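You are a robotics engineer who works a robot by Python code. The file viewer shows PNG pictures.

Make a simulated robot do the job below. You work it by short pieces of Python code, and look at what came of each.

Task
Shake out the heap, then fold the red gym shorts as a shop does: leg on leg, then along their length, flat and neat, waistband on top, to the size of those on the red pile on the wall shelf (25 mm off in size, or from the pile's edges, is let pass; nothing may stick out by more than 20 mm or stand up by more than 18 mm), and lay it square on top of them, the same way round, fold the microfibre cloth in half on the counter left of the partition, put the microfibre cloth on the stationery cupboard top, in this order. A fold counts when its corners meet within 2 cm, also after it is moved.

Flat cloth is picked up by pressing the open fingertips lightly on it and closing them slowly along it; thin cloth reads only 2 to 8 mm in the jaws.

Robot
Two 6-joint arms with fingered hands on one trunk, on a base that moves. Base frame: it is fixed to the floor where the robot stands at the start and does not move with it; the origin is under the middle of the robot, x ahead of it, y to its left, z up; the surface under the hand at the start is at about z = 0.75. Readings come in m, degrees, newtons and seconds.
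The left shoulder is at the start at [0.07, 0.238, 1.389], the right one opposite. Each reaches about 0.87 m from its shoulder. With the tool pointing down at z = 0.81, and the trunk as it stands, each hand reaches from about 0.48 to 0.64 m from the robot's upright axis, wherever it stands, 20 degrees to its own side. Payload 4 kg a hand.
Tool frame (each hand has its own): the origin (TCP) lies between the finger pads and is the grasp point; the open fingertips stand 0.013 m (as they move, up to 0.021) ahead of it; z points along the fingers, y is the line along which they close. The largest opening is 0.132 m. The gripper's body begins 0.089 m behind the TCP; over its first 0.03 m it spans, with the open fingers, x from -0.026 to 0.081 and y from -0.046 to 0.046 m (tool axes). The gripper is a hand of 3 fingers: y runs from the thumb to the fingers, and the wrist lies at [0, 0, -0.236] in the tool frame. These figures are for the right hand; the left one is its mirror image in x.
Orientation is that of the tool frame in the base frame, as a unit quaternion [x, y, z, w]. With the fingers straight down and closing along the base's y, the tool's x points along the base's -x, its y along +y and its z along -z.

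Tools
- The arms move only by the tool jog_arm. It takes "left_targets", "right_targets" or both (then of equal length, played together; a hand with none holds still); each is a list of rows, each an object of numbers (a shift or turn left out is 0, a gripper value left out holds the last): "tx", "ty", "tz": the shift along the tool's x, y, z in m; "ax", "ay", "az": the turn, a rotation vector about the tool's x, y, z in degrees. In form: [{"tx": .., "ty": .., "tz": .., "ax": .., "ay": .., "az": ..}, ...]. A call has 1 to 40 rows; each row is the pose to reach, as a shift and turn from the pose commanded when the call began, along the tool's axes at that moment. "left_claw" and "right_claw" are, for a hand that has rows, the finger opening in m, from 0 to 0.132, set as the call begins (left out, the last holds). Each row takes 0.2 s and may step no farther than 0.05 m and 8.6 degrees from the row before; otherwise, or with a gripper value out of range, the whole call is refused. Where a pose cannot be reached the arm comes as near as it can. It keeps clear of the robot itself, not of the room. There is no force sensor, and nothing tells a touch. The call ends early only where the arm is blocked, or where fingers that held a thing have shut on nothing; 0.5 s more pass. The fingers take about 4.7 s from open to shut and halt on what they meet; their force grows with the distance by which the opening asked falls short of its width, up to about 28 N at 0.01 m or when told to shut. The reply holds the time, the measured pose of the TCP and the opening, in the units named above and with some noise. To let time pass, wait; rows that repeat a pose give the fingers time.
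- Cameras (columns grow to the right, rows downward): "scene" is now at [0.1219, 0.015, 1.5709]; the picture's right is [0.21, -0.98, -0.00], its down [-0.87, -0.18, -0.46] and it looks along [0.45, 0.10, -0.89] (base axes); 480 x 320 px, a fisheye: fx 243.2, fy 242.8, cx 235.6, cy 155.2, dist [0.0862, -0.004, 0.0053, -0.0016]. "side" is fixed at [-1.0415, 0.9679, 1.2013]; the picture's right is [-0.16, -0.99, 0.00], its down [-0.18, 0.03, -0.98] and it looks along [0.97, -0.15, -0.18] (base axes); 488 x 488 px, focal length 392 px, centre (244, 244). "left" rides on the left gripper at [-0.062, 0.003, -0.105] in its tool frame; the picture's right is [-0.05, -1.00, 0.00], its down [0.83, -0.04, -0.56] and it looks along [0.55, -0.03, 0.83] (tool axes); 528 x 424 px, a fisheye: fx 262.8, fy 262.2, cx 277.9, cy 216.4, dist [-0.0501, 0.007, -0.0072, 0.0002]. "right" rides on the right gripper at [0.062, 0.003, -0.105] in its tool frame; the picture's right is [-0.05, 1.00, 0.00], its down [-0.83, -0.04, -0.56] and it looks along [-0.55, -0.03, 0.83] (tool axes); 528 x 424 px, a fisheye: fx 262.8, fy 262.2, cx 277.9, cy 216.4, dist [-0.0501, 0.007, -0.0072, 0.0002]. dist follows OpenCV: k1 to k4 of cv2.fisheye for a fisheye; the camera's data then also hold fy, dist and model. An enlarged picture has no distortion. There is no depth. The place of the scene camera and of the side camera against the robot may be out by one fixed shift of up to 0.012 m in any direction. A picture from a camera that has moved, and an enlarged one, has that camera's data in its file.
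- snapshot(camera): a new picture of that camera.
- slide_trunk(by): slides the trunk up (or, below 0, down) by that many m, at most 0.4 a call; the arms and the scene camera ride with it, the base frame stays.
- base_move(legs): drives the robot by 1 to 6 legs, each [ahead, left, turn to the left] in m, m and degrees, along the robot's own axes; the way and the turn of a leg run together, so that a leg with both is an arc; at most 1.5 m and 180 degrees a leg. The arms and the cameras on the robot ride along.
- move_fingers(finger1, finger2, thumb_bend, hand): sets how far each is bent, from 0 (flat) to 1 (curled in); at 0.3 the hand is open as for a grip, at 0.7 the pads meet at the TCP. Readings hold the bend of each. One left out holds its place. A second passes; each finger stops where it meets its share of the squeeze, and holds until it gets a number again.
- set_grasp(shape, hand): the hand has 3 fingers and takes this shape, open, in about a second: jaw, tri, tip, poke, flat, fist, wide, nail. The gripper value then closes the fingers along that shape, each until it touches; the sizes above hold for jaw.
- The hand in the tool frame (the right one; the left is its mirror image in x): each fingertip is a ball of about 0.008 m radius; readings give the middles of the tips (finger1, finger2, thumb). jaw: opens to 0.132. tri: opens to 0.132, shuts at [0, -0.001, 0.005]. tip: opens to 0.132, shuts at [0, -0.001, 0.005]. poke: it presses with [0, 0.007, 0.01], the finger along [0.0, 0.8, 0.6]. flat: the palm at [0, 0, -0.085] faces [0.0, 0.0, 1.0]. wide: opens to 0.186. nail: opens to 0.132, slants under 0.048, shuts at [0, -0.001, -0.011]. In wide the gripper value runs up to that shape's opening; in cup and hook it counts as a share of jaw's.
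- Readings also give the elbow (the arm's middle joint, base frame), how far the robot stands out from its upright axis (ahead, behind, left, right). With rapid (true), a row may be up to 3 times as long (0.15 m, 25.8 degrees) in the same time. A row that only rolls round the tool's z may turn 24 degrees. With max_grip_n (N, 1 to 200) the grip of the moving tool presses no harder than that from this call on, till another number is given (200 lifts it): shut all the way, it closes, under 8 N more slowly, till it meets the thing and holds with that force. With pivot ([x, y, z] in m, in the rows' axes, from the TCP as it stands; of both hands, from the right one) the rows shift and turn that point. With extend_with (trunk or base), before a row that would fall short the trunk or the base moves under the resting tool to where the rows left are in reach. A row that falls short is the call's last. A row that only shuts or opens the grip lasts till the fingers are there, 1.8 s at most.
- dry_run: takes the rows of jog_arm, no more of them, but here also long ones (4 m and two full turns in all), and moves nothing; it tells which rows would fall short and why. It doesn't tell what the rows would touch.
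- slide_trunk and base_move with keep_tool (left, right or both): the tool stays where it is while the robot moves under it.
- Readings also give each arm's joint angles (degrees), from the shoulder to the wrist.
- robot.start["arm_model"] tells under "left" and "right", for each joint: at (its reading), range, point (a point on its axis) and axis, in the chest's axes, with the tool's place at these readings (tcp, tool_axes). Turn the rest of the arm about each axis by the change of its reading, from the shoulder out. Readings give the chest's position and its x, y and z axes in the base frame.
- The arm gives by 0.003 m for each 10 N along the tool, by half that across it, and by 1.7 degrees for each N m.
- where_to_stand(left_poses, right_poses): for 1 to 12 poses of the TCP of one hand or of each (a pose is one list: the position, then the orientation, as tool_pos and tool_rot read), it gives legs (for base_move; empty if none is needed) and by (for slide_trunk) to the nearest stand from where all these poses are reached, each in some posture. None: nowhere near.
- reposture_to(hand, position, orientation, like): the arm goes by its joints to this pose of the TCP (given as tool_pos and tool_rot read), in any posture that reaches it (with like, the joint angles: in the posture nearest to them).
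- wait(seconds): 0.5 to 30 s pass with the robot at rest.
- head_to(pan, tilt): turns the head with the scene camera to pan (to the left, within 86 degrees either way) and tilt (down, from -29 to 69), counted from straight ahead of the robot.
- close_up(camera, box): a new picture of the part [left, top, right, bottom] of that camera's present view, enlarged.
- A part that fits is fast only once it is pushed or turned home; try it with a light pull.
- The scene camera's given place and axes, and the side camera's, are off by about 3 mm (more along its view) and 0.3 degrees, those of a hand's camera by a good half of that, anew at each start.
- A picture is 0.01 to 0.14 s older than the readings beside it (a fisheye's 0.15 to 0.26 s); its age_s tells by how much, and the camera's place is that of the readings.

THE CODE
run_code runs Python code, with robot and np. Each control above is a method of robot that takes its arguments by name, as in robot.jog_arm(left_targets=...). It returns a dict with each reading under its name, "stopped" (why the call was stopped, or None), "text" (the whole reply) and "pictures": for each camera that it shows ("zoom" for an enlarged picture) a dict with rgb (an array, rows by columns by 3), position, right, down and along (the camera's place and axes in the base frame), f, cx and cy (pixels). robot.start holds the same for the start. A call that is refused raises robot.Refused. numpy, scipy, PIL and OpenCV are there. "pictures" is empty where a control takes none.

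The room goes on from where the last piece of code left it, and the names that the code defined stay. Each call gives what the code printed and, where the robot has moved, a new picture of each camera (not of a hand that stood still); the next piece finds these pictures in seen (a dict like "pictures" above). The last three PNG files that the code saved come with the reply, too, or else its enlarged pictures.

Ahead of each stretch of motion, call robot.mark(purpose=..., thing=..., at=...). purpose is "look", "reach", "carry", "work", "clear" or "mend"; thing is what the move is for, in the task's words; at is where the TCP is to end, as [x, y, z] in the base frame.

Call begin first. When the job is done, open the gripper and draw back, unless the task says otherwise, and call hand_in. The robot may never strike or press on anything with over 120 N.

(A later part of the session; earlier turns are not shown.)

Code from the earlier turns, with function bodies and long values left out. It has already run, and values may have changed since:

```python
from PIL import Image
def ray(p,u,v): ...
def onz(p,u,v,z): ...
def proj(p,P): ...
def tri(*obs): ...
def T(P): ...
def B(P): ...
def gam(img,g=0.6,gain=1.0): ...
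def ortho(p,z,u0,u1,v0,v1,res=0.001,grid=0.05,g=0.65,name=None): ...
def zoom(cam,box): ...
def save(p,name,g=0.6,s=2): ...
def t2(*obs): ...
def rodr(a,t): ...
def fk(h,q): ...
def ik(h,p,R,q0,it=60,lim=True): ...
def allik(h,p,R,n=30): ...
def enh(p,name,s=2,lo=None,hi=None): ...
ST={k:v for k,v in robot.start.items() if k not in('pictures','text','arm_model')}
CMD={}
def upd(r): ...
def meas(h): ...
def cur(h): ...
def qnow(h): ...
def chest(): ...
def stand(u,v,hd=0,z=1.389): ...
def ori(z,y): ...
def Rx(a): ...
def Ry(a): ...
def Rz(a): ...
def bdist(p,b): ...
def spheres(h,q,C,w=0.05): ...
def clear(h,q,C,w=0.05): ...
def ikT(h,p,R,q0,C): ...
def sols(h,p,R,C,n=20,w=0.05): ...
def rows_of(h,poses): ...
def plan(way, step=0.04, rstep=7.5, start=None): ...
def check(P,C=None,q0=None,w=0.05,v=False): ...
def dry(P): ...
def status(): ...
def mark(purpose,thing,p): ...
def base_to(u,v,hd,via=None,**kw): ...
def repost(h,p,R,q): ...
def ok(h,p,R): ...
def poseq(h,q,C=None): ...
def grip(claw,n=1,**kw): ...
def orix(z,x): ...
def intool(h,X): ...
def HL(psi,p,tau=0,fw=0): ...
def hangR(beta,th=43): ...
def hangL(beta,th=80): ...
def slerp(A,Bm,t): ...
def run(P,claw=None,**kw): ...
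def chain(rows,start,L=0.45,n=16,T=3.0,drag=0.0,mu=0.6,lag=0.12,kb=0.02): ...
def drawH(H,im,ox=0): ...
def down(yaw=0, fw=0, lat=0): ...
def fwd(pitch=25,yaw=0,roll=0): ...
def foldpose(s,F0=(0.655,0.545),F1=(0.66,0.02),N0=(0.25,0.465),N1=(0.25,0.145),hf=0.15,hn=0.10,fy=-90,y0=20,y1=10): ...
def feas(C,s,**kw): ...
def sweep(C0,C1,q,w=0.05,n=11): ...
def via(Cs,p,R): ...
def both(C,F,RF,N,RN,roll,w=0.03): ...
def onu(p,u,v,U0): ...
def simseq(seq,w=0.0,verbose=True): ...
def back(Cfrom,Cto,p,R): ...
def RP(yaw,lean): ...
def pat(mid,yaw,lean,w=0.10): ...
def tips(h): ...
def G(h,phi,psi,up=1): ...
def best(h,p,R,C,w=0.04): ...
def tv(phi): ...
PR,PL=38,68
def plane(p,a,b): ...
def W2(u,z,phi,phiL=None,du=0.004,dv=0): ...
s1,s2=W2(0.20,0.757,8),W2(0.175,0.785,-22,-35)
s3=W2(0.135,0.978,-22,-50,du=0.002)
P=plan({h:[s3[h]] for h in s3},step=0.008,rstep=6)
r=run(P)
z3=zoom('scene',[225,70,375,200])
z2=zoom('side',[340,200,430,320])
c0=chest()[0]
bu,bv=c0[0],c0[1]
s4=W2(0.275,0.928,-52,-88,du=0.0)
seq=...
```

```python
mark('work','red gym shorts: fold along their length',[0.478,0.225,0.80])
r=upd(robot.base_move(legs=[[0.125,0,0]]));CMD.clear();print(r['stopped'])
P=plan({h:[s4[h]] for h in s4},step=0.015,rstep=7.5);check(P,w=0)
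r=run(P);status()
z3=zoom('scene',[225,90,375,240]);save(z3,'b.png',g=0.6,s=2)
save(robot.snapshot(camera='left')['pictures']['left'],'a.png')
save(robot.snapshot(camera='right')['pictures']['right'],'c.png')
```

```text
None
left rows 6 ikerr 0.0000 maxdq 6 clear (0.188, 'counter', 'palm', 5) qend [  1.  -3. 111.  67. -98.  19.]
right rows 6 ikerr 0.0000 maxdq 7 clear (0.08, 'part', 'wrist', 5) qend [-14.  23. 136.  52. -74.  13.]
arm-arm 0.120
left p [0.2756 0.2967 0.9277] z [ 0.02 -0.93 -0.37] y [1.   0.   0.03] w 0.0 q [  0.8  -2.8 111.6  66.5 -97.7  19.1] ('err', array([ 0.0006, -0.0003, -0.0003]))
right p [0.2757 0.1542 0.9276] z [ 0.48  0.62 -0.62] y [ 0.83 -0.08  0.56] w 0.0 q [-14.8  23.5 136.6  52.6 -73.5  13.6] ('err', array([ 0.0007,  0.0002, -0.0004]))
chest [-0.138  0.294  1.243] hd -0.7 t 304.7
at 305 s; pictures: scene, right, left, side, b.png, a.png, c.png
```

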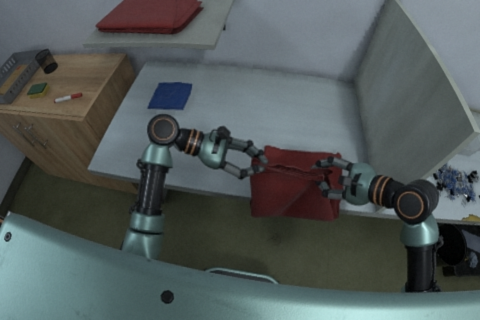

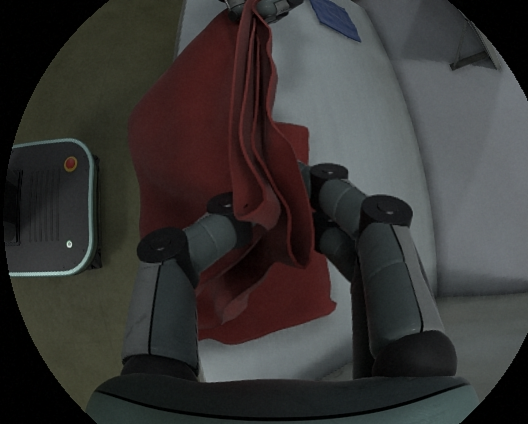

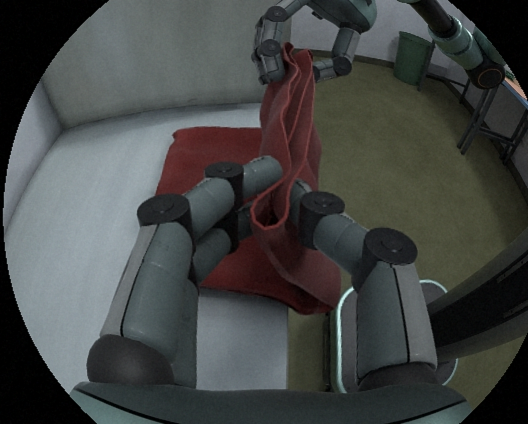

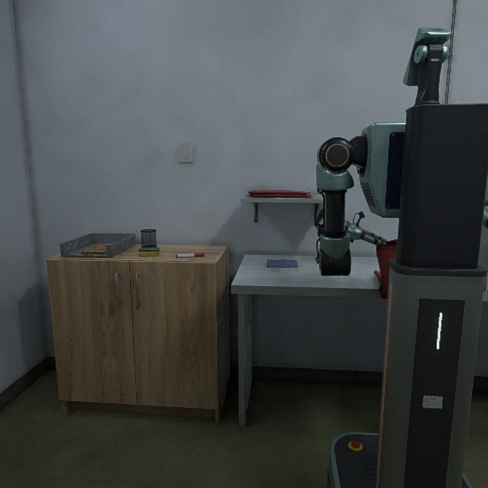

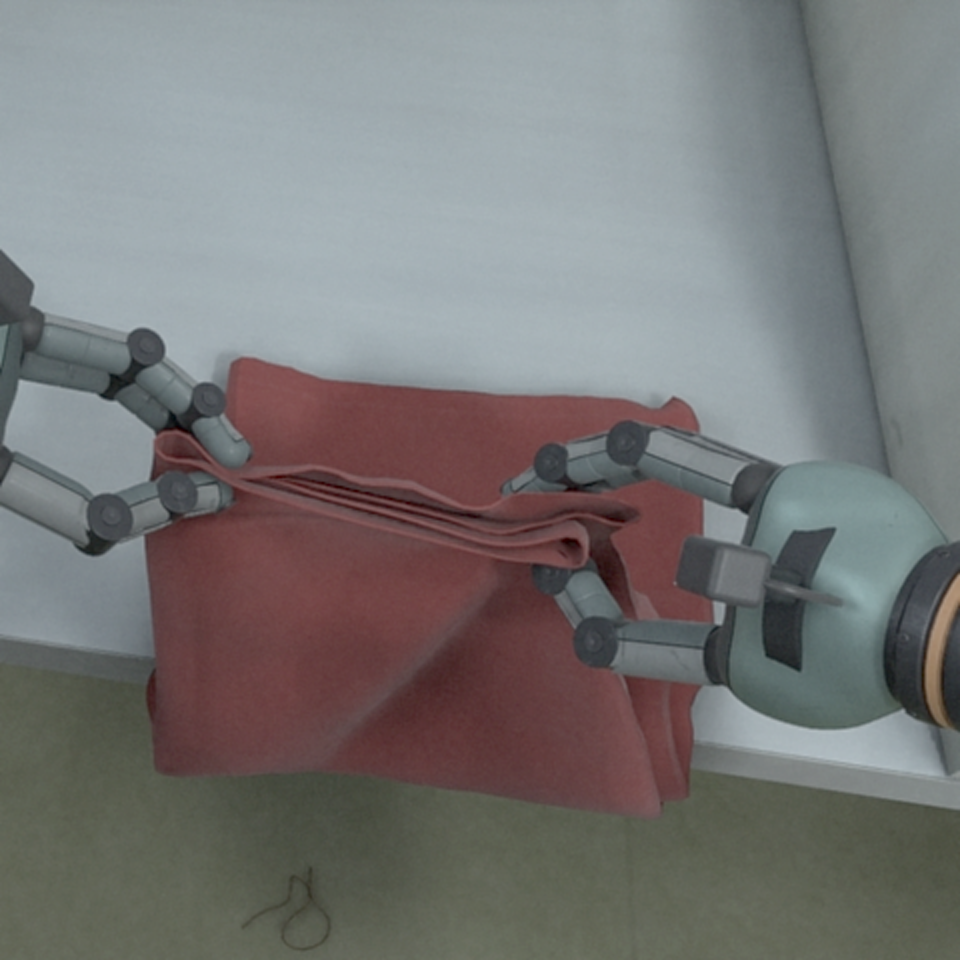

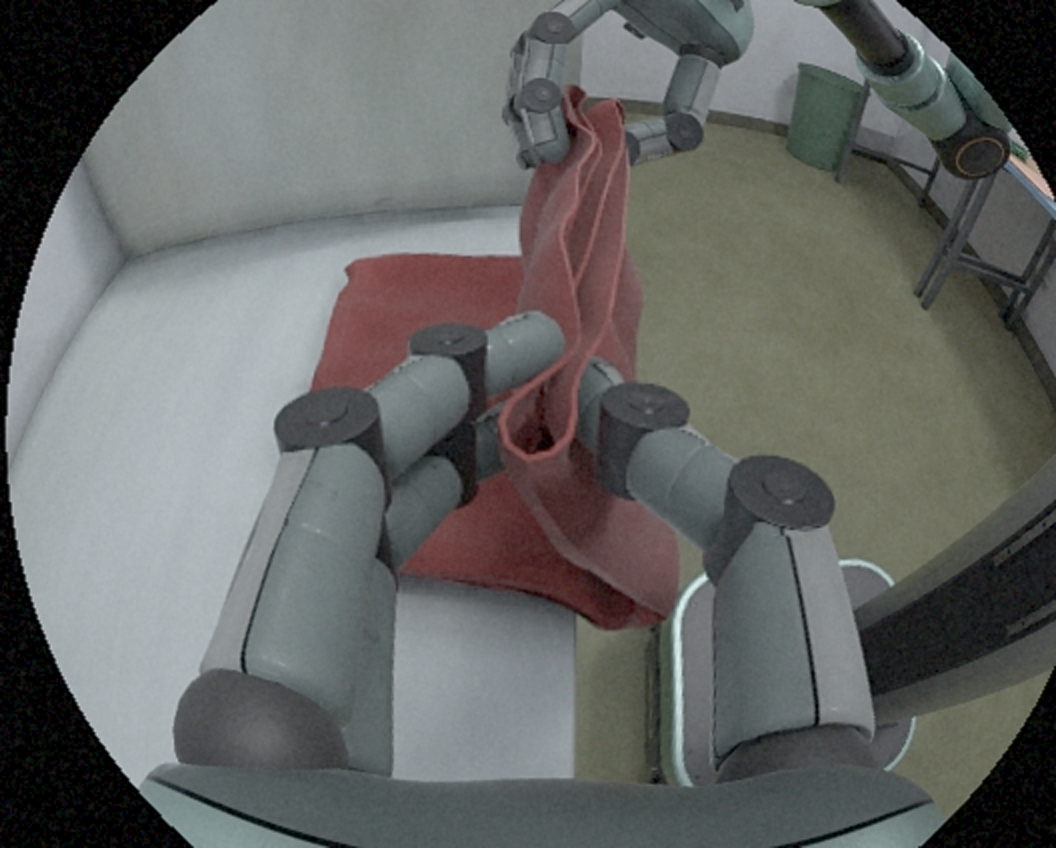

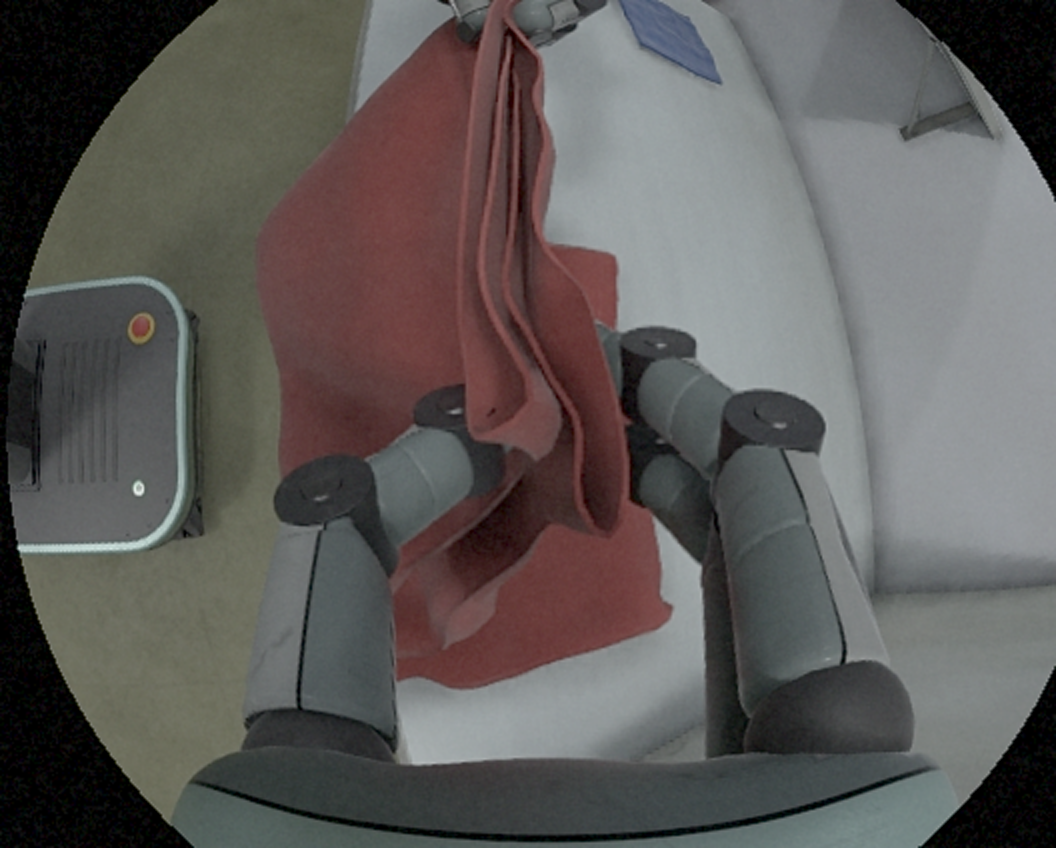

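```python
ortho(z3,0.762,0.15,0.65,-0.06,0.40,res=0.0008,name='a.png')
r=upd(robot.base_move(legs=[[0.10,0,0]]));CMD.clear();print(r['stopped']);status()
z3=zoom('scene',[225,110,385,260]);save(z3,'b.png',g=0.6,s=2)
save(robot.snapshot(camera='right')['pictures']['right'],'c.png')
```

```text
None
left p [0.3731 0.2966 0.9279] z [ 0.01 -0.93 -0.37] y [1.   0.   0.03] w 0.0 q [  0.9  -2.8 111.6  66.5 -97.9  18.9] 
right p [0.3734 0.1538 0.9282] z [ 0.48  0.62 -0.62] y [ 0.82 -0.08  0.56] w 0.0 q [-15.   23.6 136.7  52.5 -73.2  13.8] 
chest [-0.04   0.293  1.243] hd -0.6 t 307.1
at 307 s; pictures: scene, right, left, side, a.png, b.png, c.png
```

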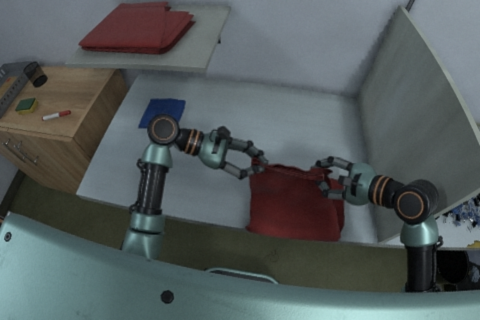

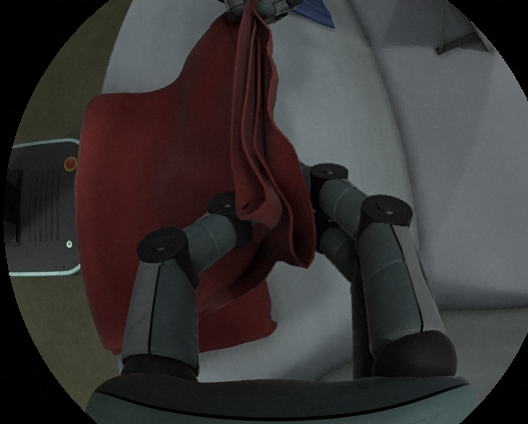

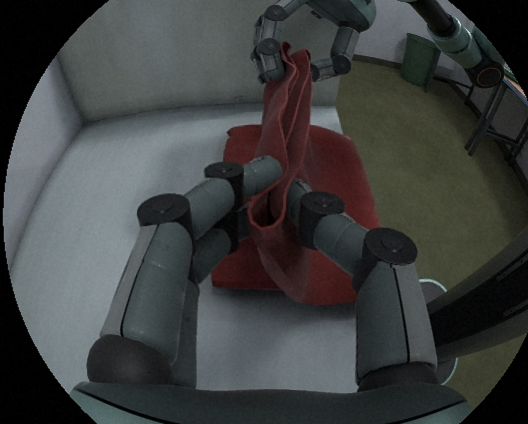

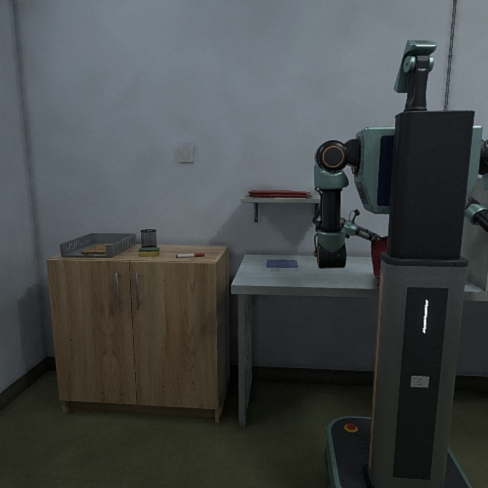

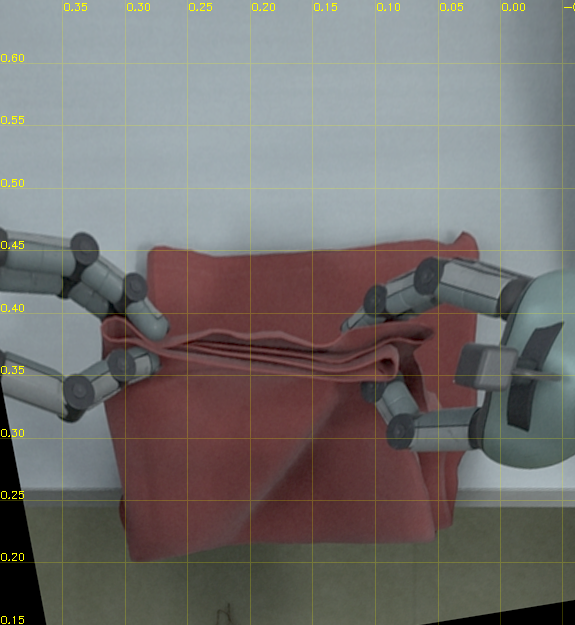

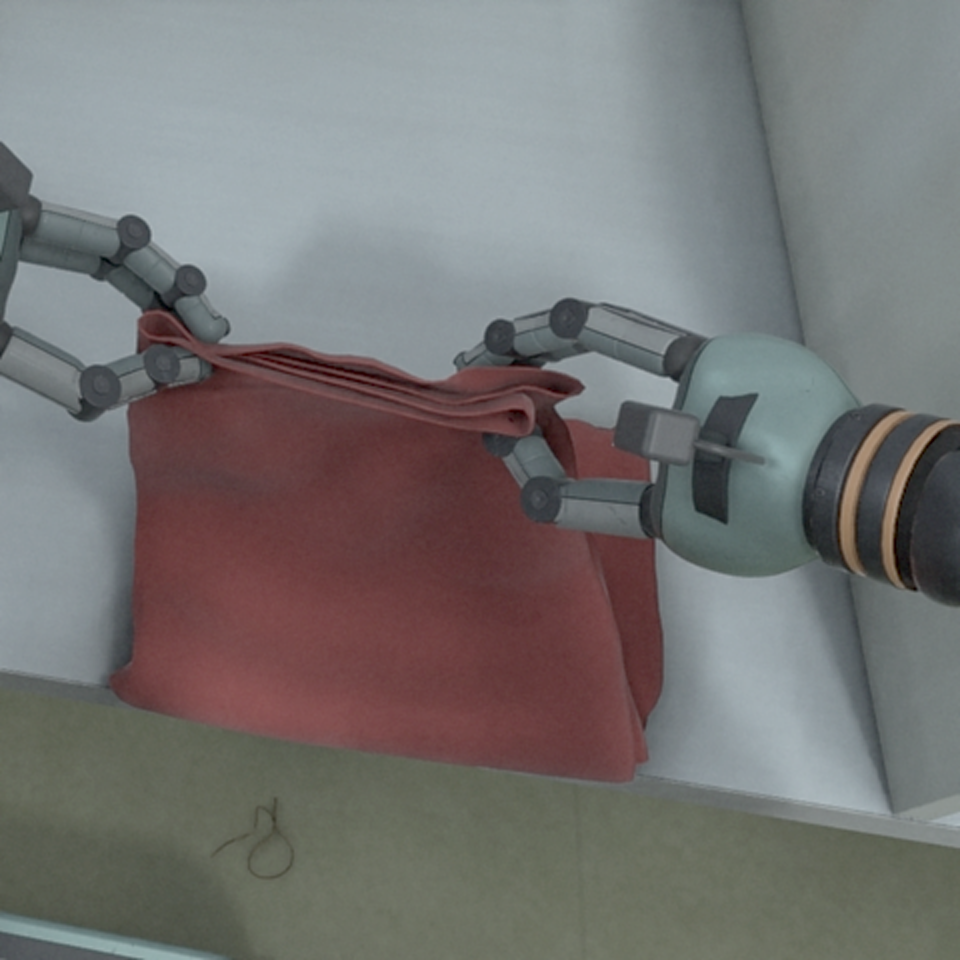

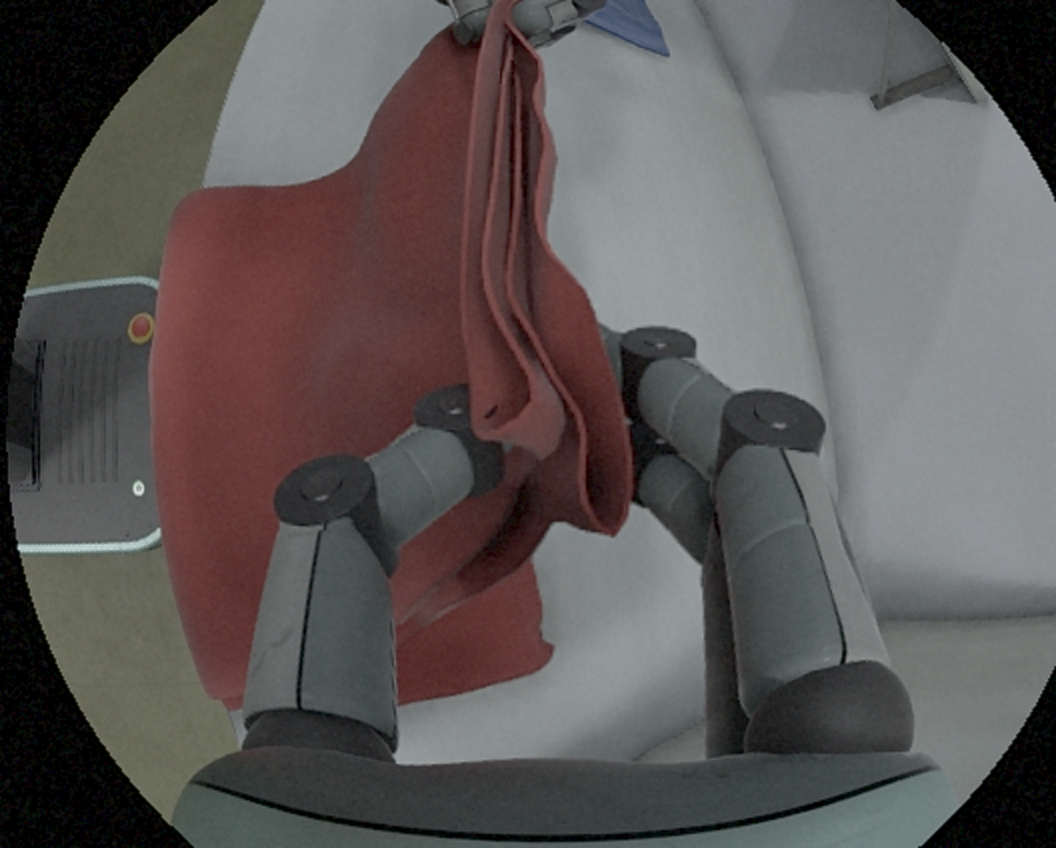

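```python
s5,s6=W2(0.428,0.878,-85,-112,du=0.002),W2(0.479,0.803,-110,-128,du=0.002)
P=plan({h:[s5[h],s6[h]] for h in s5},step=0.014,rstep=6);check(P,w=0);dry(P)
r=run(P);status()
z3=zoom('scene',[225,110,385,260]);save(z3,'b.png',g=0.6,s=2)
ortho(z3,0.77,0.2,0.6,-0.04,0.38,res=0.0005,name='a.png')
save(robot.snapshot(camera='right')['pictures']['right'],'c.png')
```

```text
left rows 13 ikerr 0.0002 maxdq 11 clear (0.045, 'counter', 'palm', 12) qend [ 36.  -1.  35.  69. -96.  18.]
right rows 13 ikerr 0.0000 maxdq 9 clear (0.035, 'part', 'fore', 1) qend [  34.    5.   57.   43. -109.   17.]
arm-arm 0.120
every row is in reach
left fingertips at the last pose, as now bent (base frame): [[0.544, 0.156, 0.806], [0.535, 0.167, 0.786], [0.528, 0.165, 0.806]]
right fingertips at the last pose, as now bent (base frame): [[0.515, 0.039, 0.803], [0.504, 0.023, 0.789], [0.495, 0.035, 0.803]]
left p [0.4777 0.2972 0.803 ] z [-0.22 -0.93 -0.29] y [ 0.79  0.   -0.61] w 0.0 q [ 34.1  -0.9  38.9  69.2 -96.2  19.8] ('err', array([0.0007, 0.0002, 0.    ]))
right p [0.4817 0.1547 0.8025] z [-0.27  0.61 -0.74] y [ 0.91 -0.08 -0.4 ] w 0.0 q [  33.4    4.6   59.4   43.4 -109.6   18.1] ('err', array([ 0.0007,  0.0007, -0.0005]))
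chest [-0.038  0.294  1.243] hd -0.6 t 310.6
at 311 s; pictures: scene, right, left, side, b.png, a.png, c.png
```

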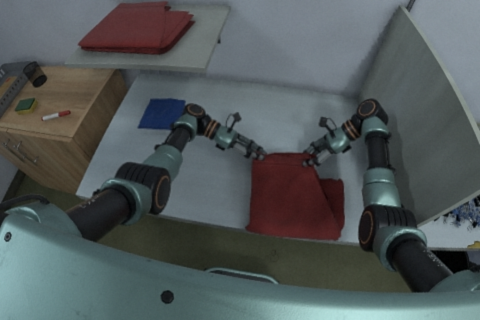

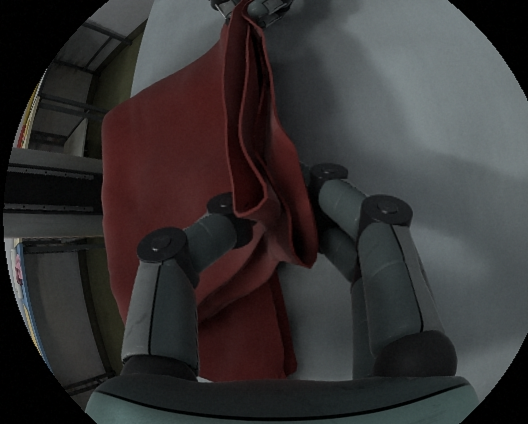

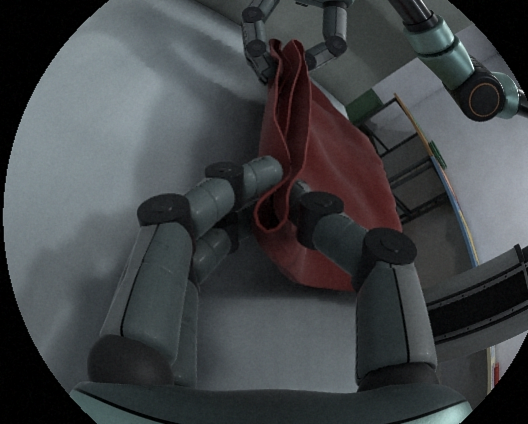

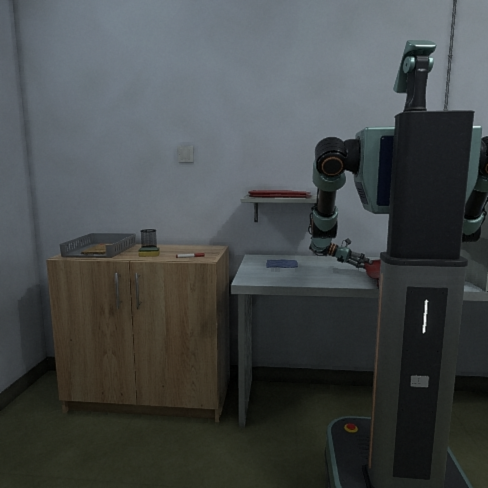

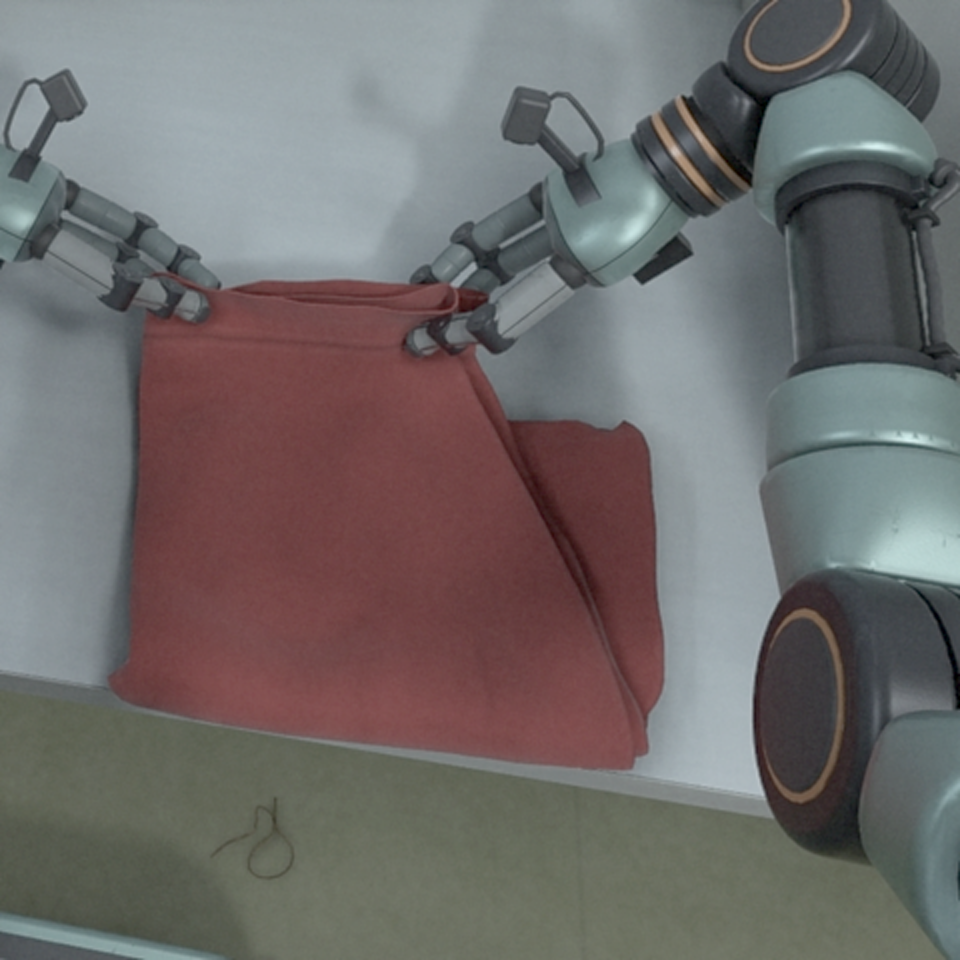

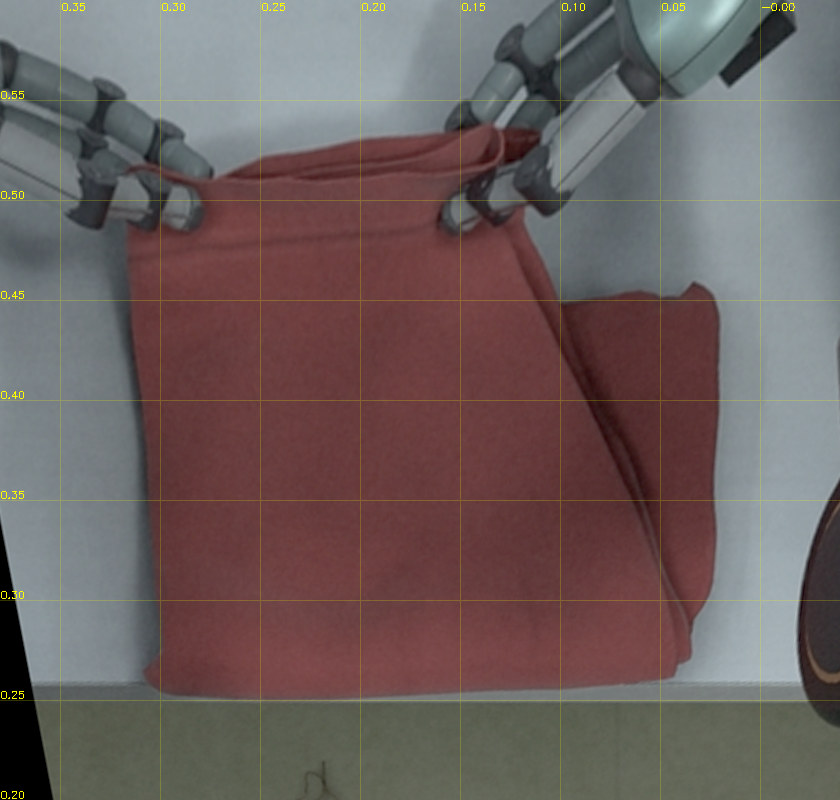

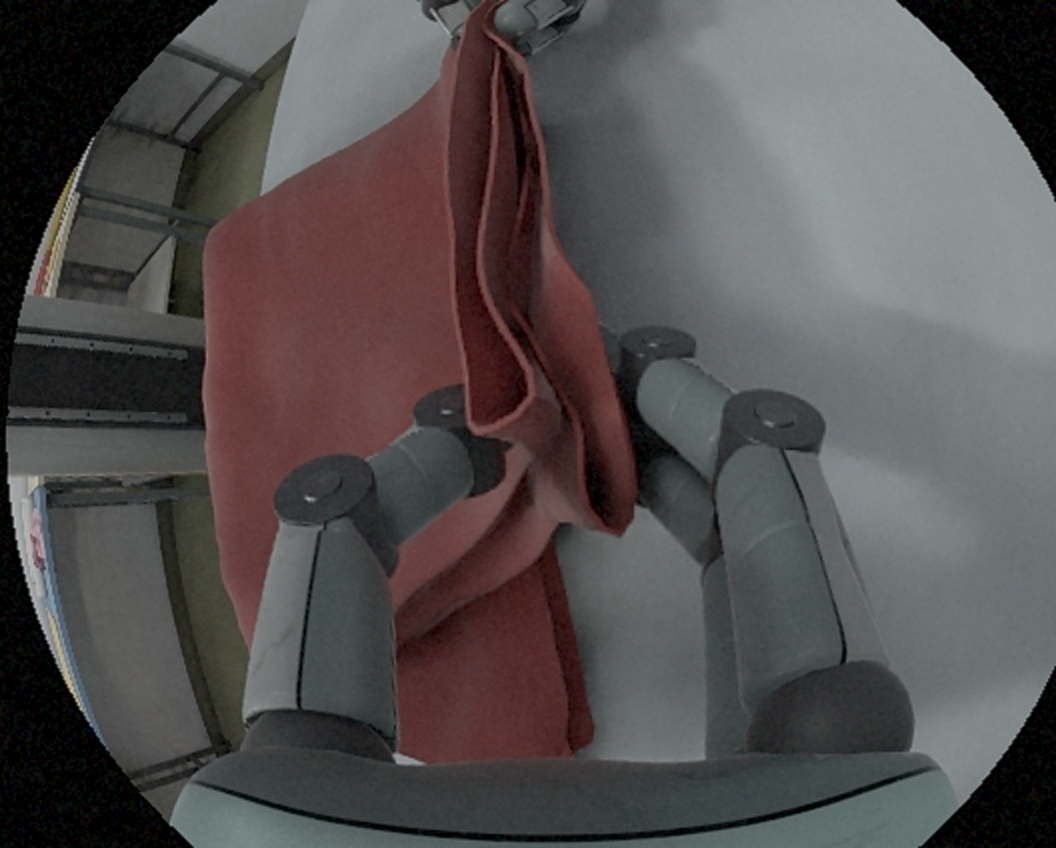

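```python
RLe,RRe=cur('left')[1],cur('right')[1]
P=plan({'left':[([0.483,0.345,0.812],RLe),([0.47,0.36,0.85],G('left',-115,PL,1))],'right':[([0.512,0.150,0.803],RRe),([0.50,0.142,0.85],G('right',-100,PR,1)@Rz(6))]},step=[0.014,0.025]);check(P,w=0.04);dry(P)
mark('clear','red gym shorts',[0.50,0.142,0.85])
r=grip({'left':0.036,'right':0.036})
r=run(P);status()
z3=zoom('scene',[225,110,385,260]);save(z3,'b.png',g=0.6,s=2)
ortho(z3,0.77,0.2,0.6,-0.04,0.38,res=0.0005,name='a.png')
save(robot.snapshot(camera='right')['pictures']['right'],'c.png')
```

```text
left rows 6 ikerr 0.0002 maxdq 16 clear (0.047, 'counter', 'palm', 0) qend [  25.    6.   63.   75. -101.   21.]
right rows 6 ikerr 0.0001 maxdq 16 clear (0.024, 'part', 'wrist', 5) qend [  32.    7.   71.   46. -110.   19.]
arm-arm 0.132
every row is in reach
left fingertips at the last pose, as now bent (base frame): [[0.552, 0.219, 0.855], [0.547, 0.229, 0.834], [0.536, 0.228, 0.851]]
right fingertips at the last pose, as now bent (base frame): [[0.53, 0.023, 0.851], [0.521, 0.006, 0.837], [0.511, 0.019, 0.849]]
left p [0.4697 0.3601 0.8501] z [-0.16 -0.93 -0.34] y [ 0.91 -0.   -0.42] w 0.0365 q [  24.5    6.3   64.6   75.2 -100.8   21.6] ('err', array([-0.0003,  0.0001,  0.0001]))
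right p [0.4994 0.1419 0.8499] z [-0.14  0.61 -0.78] y [ 0.97 -0.09 -0.24] w 0.0369 q [  31.4    6.9   72.6   46.3 -110.4   19.3] ('err', array([-0.0006, -0.0001, -0.0001]))
chest [-0.039  0.294  1.243] hd -0.6 t 317.7
at 318 s; pictures: scene, right, left, side, b.png, a.png, c.png
```

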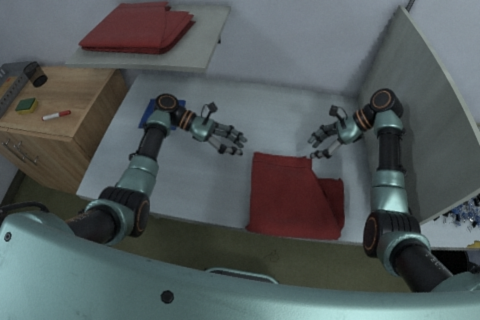

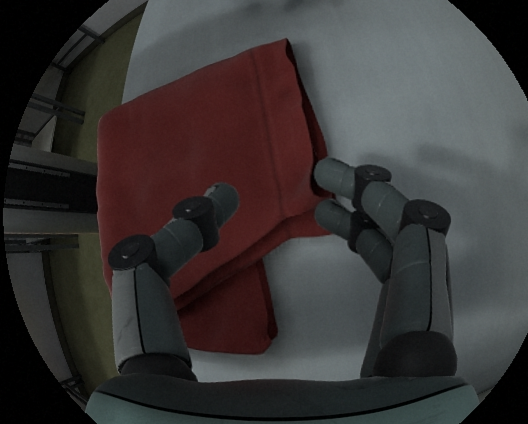

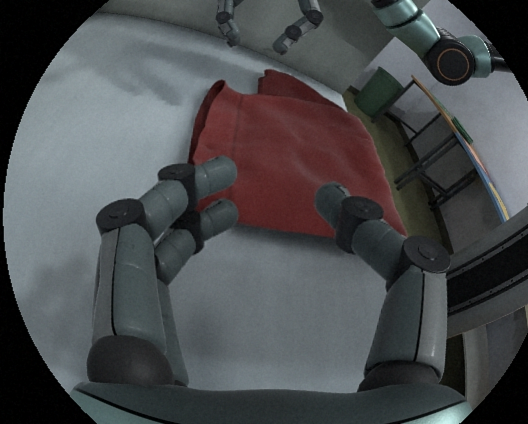

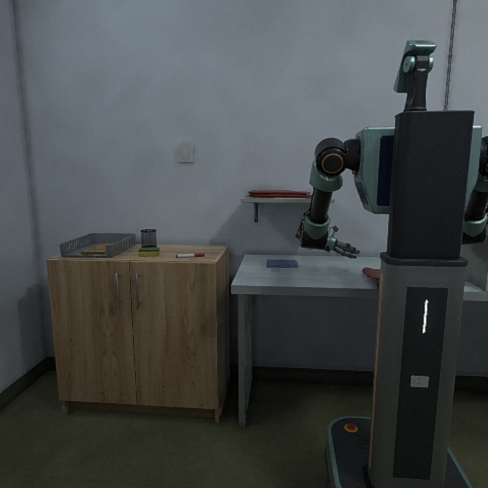

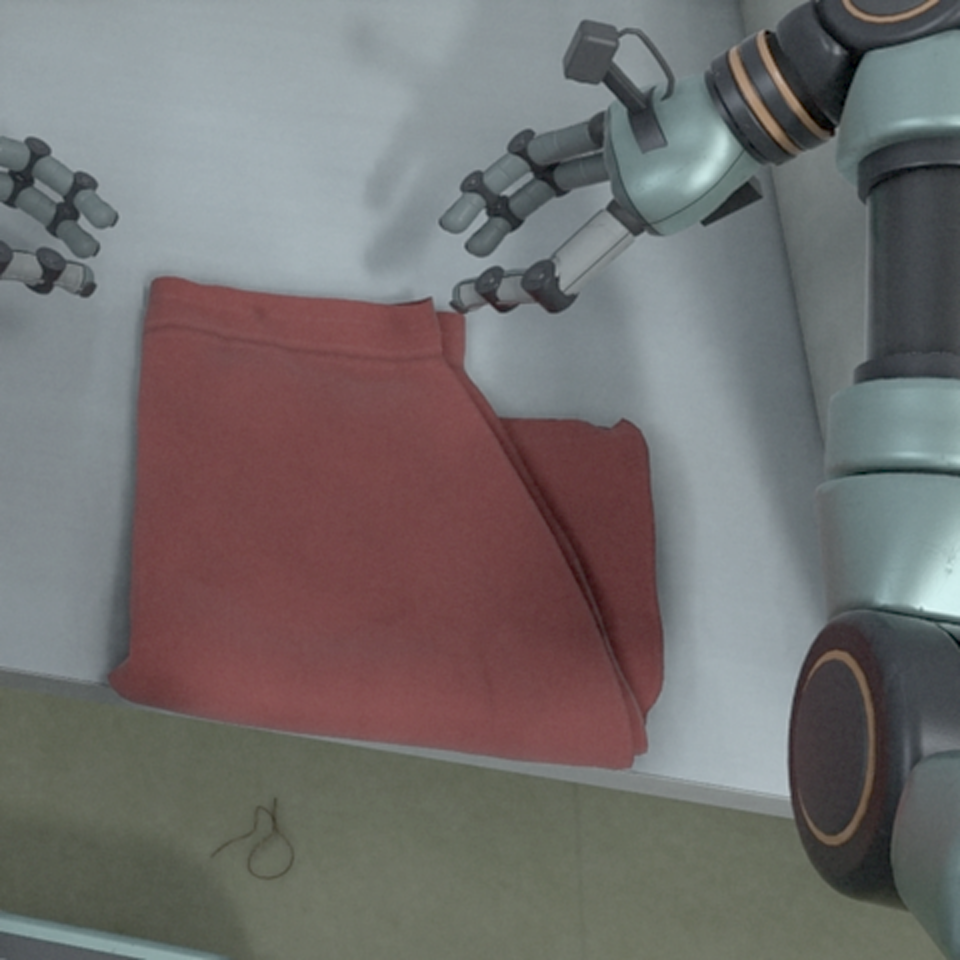

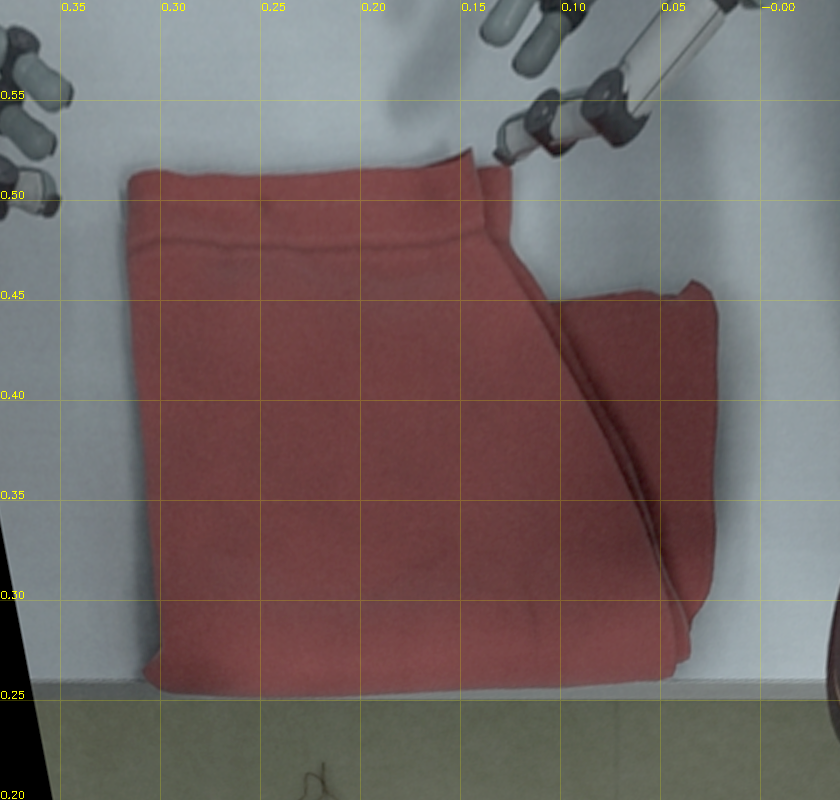

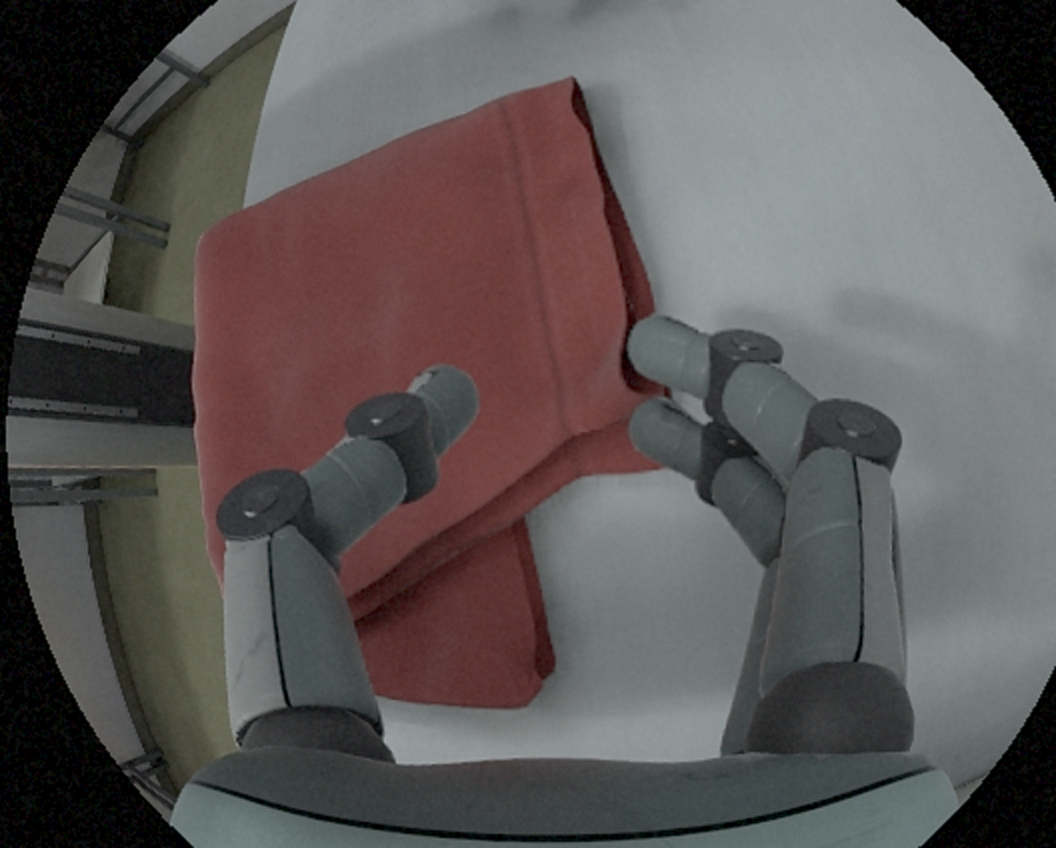

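```python
pl=robot.snapshot(camera='left')['pictures']['left'];pr=robot.snapshot(camera='right')['pictures']['right']
zl=zoom('left',[170,50,420,260]);save(zl,'a.png',g=0.55,s=2)
zp=zoom('scene',[70,0,210,70]);save(zp,'b.png',g=0.6,s=2)
z2=zoom('side',[350,250,400,300]);save(z2,'c.png',g=0.6,s=2)
print('top waist corner',t2((z3,432/2,297/2),(pl,222,81)))
print('long waist corner',t2((z3,465/2,314/2),(pr,665/2,467/2)))
print('centre waist',t2((z3,158/2,277/2),(pr,574/2,77/2)))
print('hem corner',t2((z3,624/2,419/2),(pl,266,70),(pr,543/2,680/2)))
```

```text
top waist corner (array([0.5156, 0.1475, 0.7835]), [0.0011, 0.0011])
long waist corner (array([0.5171, 0.123 , 0.7691]), [0.0005, 0.0005])
centre waist (array([0.5098, 0.3114, 0.7731]), [0.0012, 0.0012])
hem corner (array([0.458 , 0.0366, 0.7723]), [0.0025, 0.0004, 0.0028])
at 318 s; pictures: a.png, b.png, c.png
```

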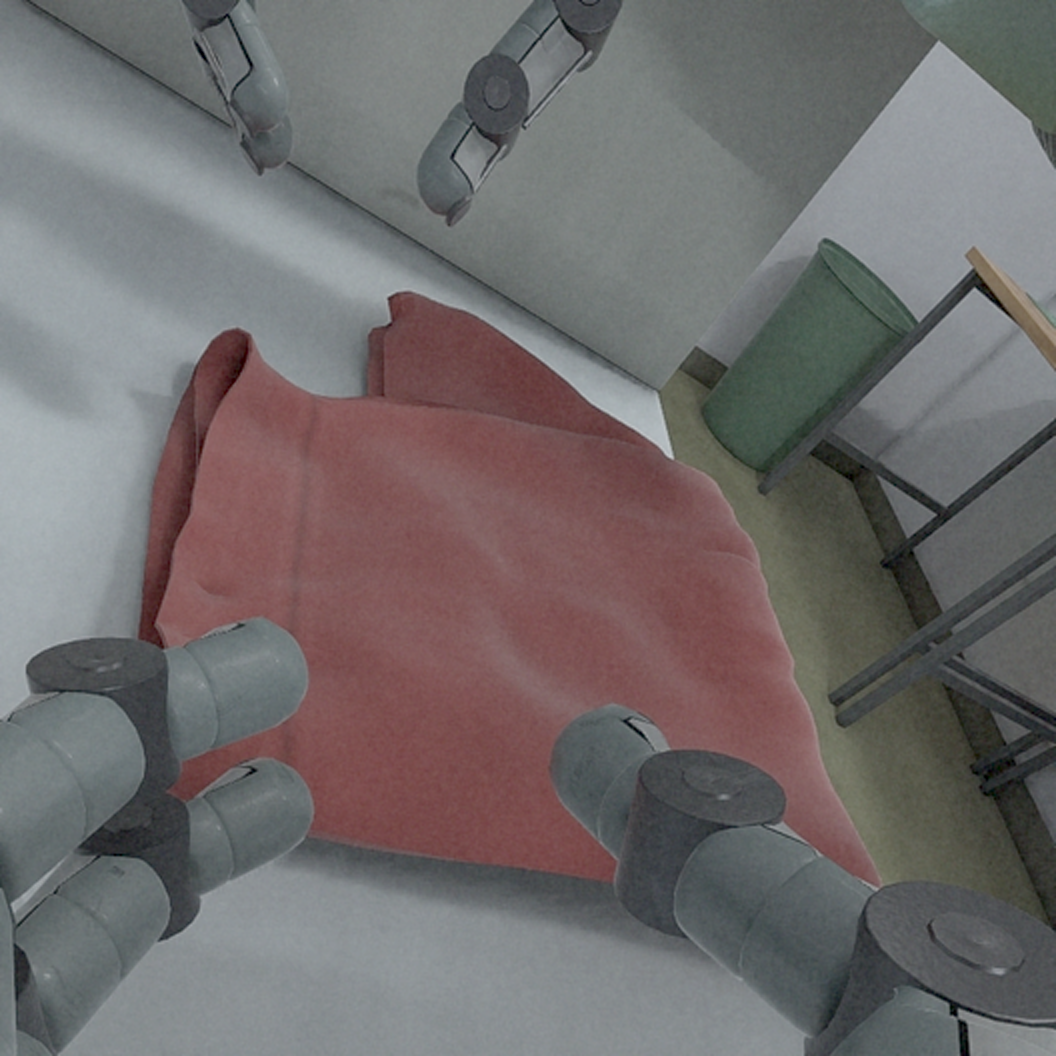

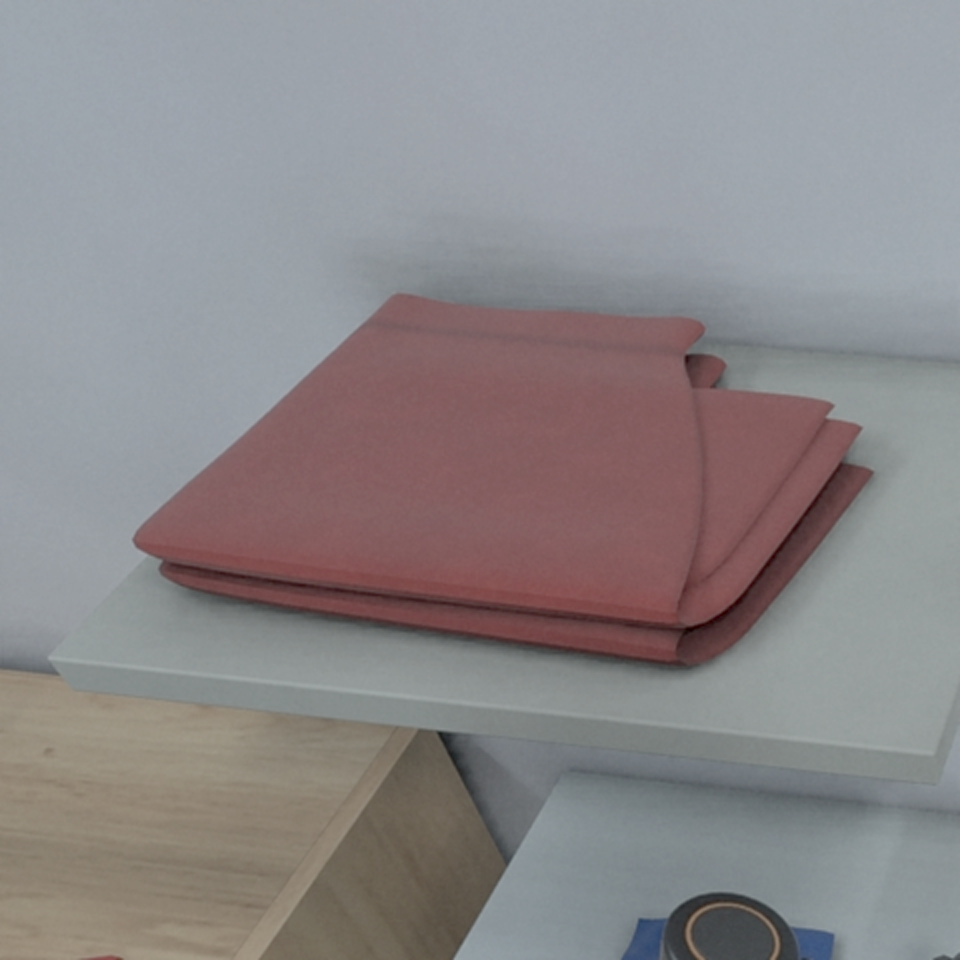

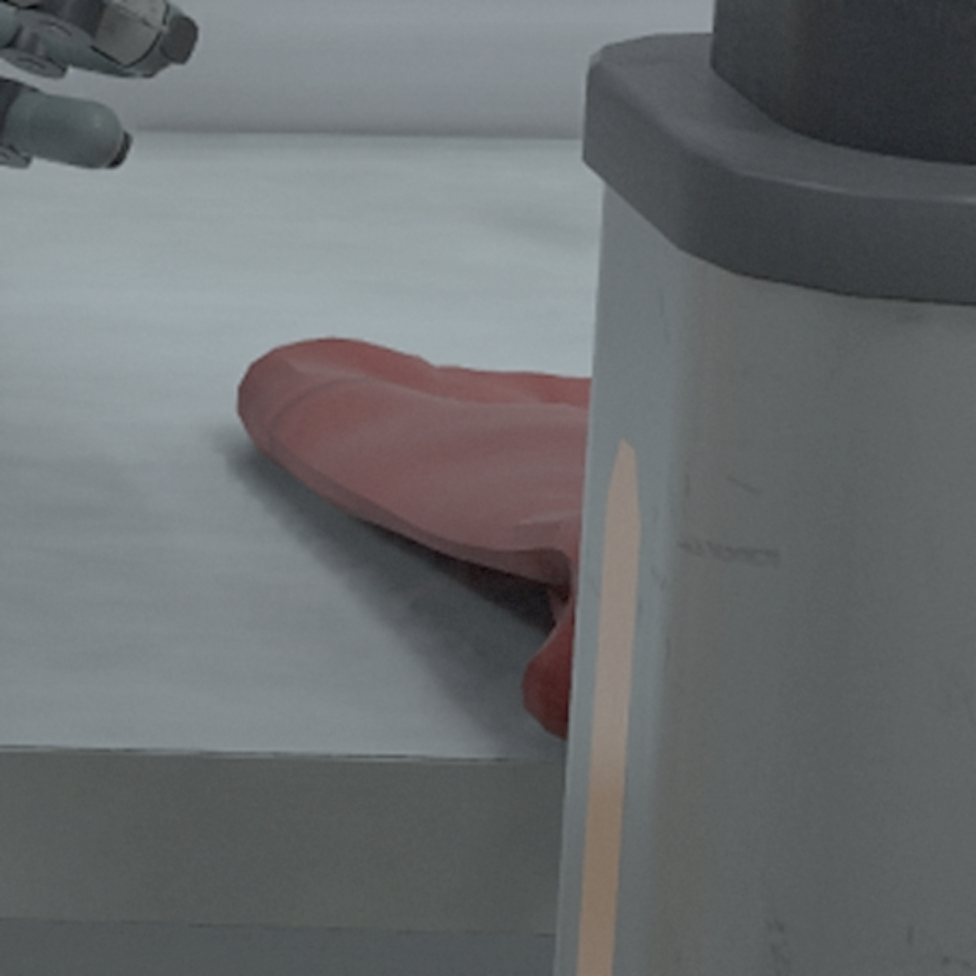

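```python
A=ortho(zp,1.108,0.5,0.9,0.48,0.9,res=0.0006);Bm=ortho(z3,0.775,0.19,0.59,-0.04,0.38,res=0.0006)
Image.fromarray(np.hstack([A,Bm])).save('a.png')
zr=zoom('right',[70,90,200,380]);save(zr,'b.png',g=0.55,s=2);print(T(pr['position']),T(pl['position']))
```

```text
[0.5296 0.1258 0.9671] [0.5137 0.4337 0.9362]
at 318 s; pictures: a.png, b.png
```

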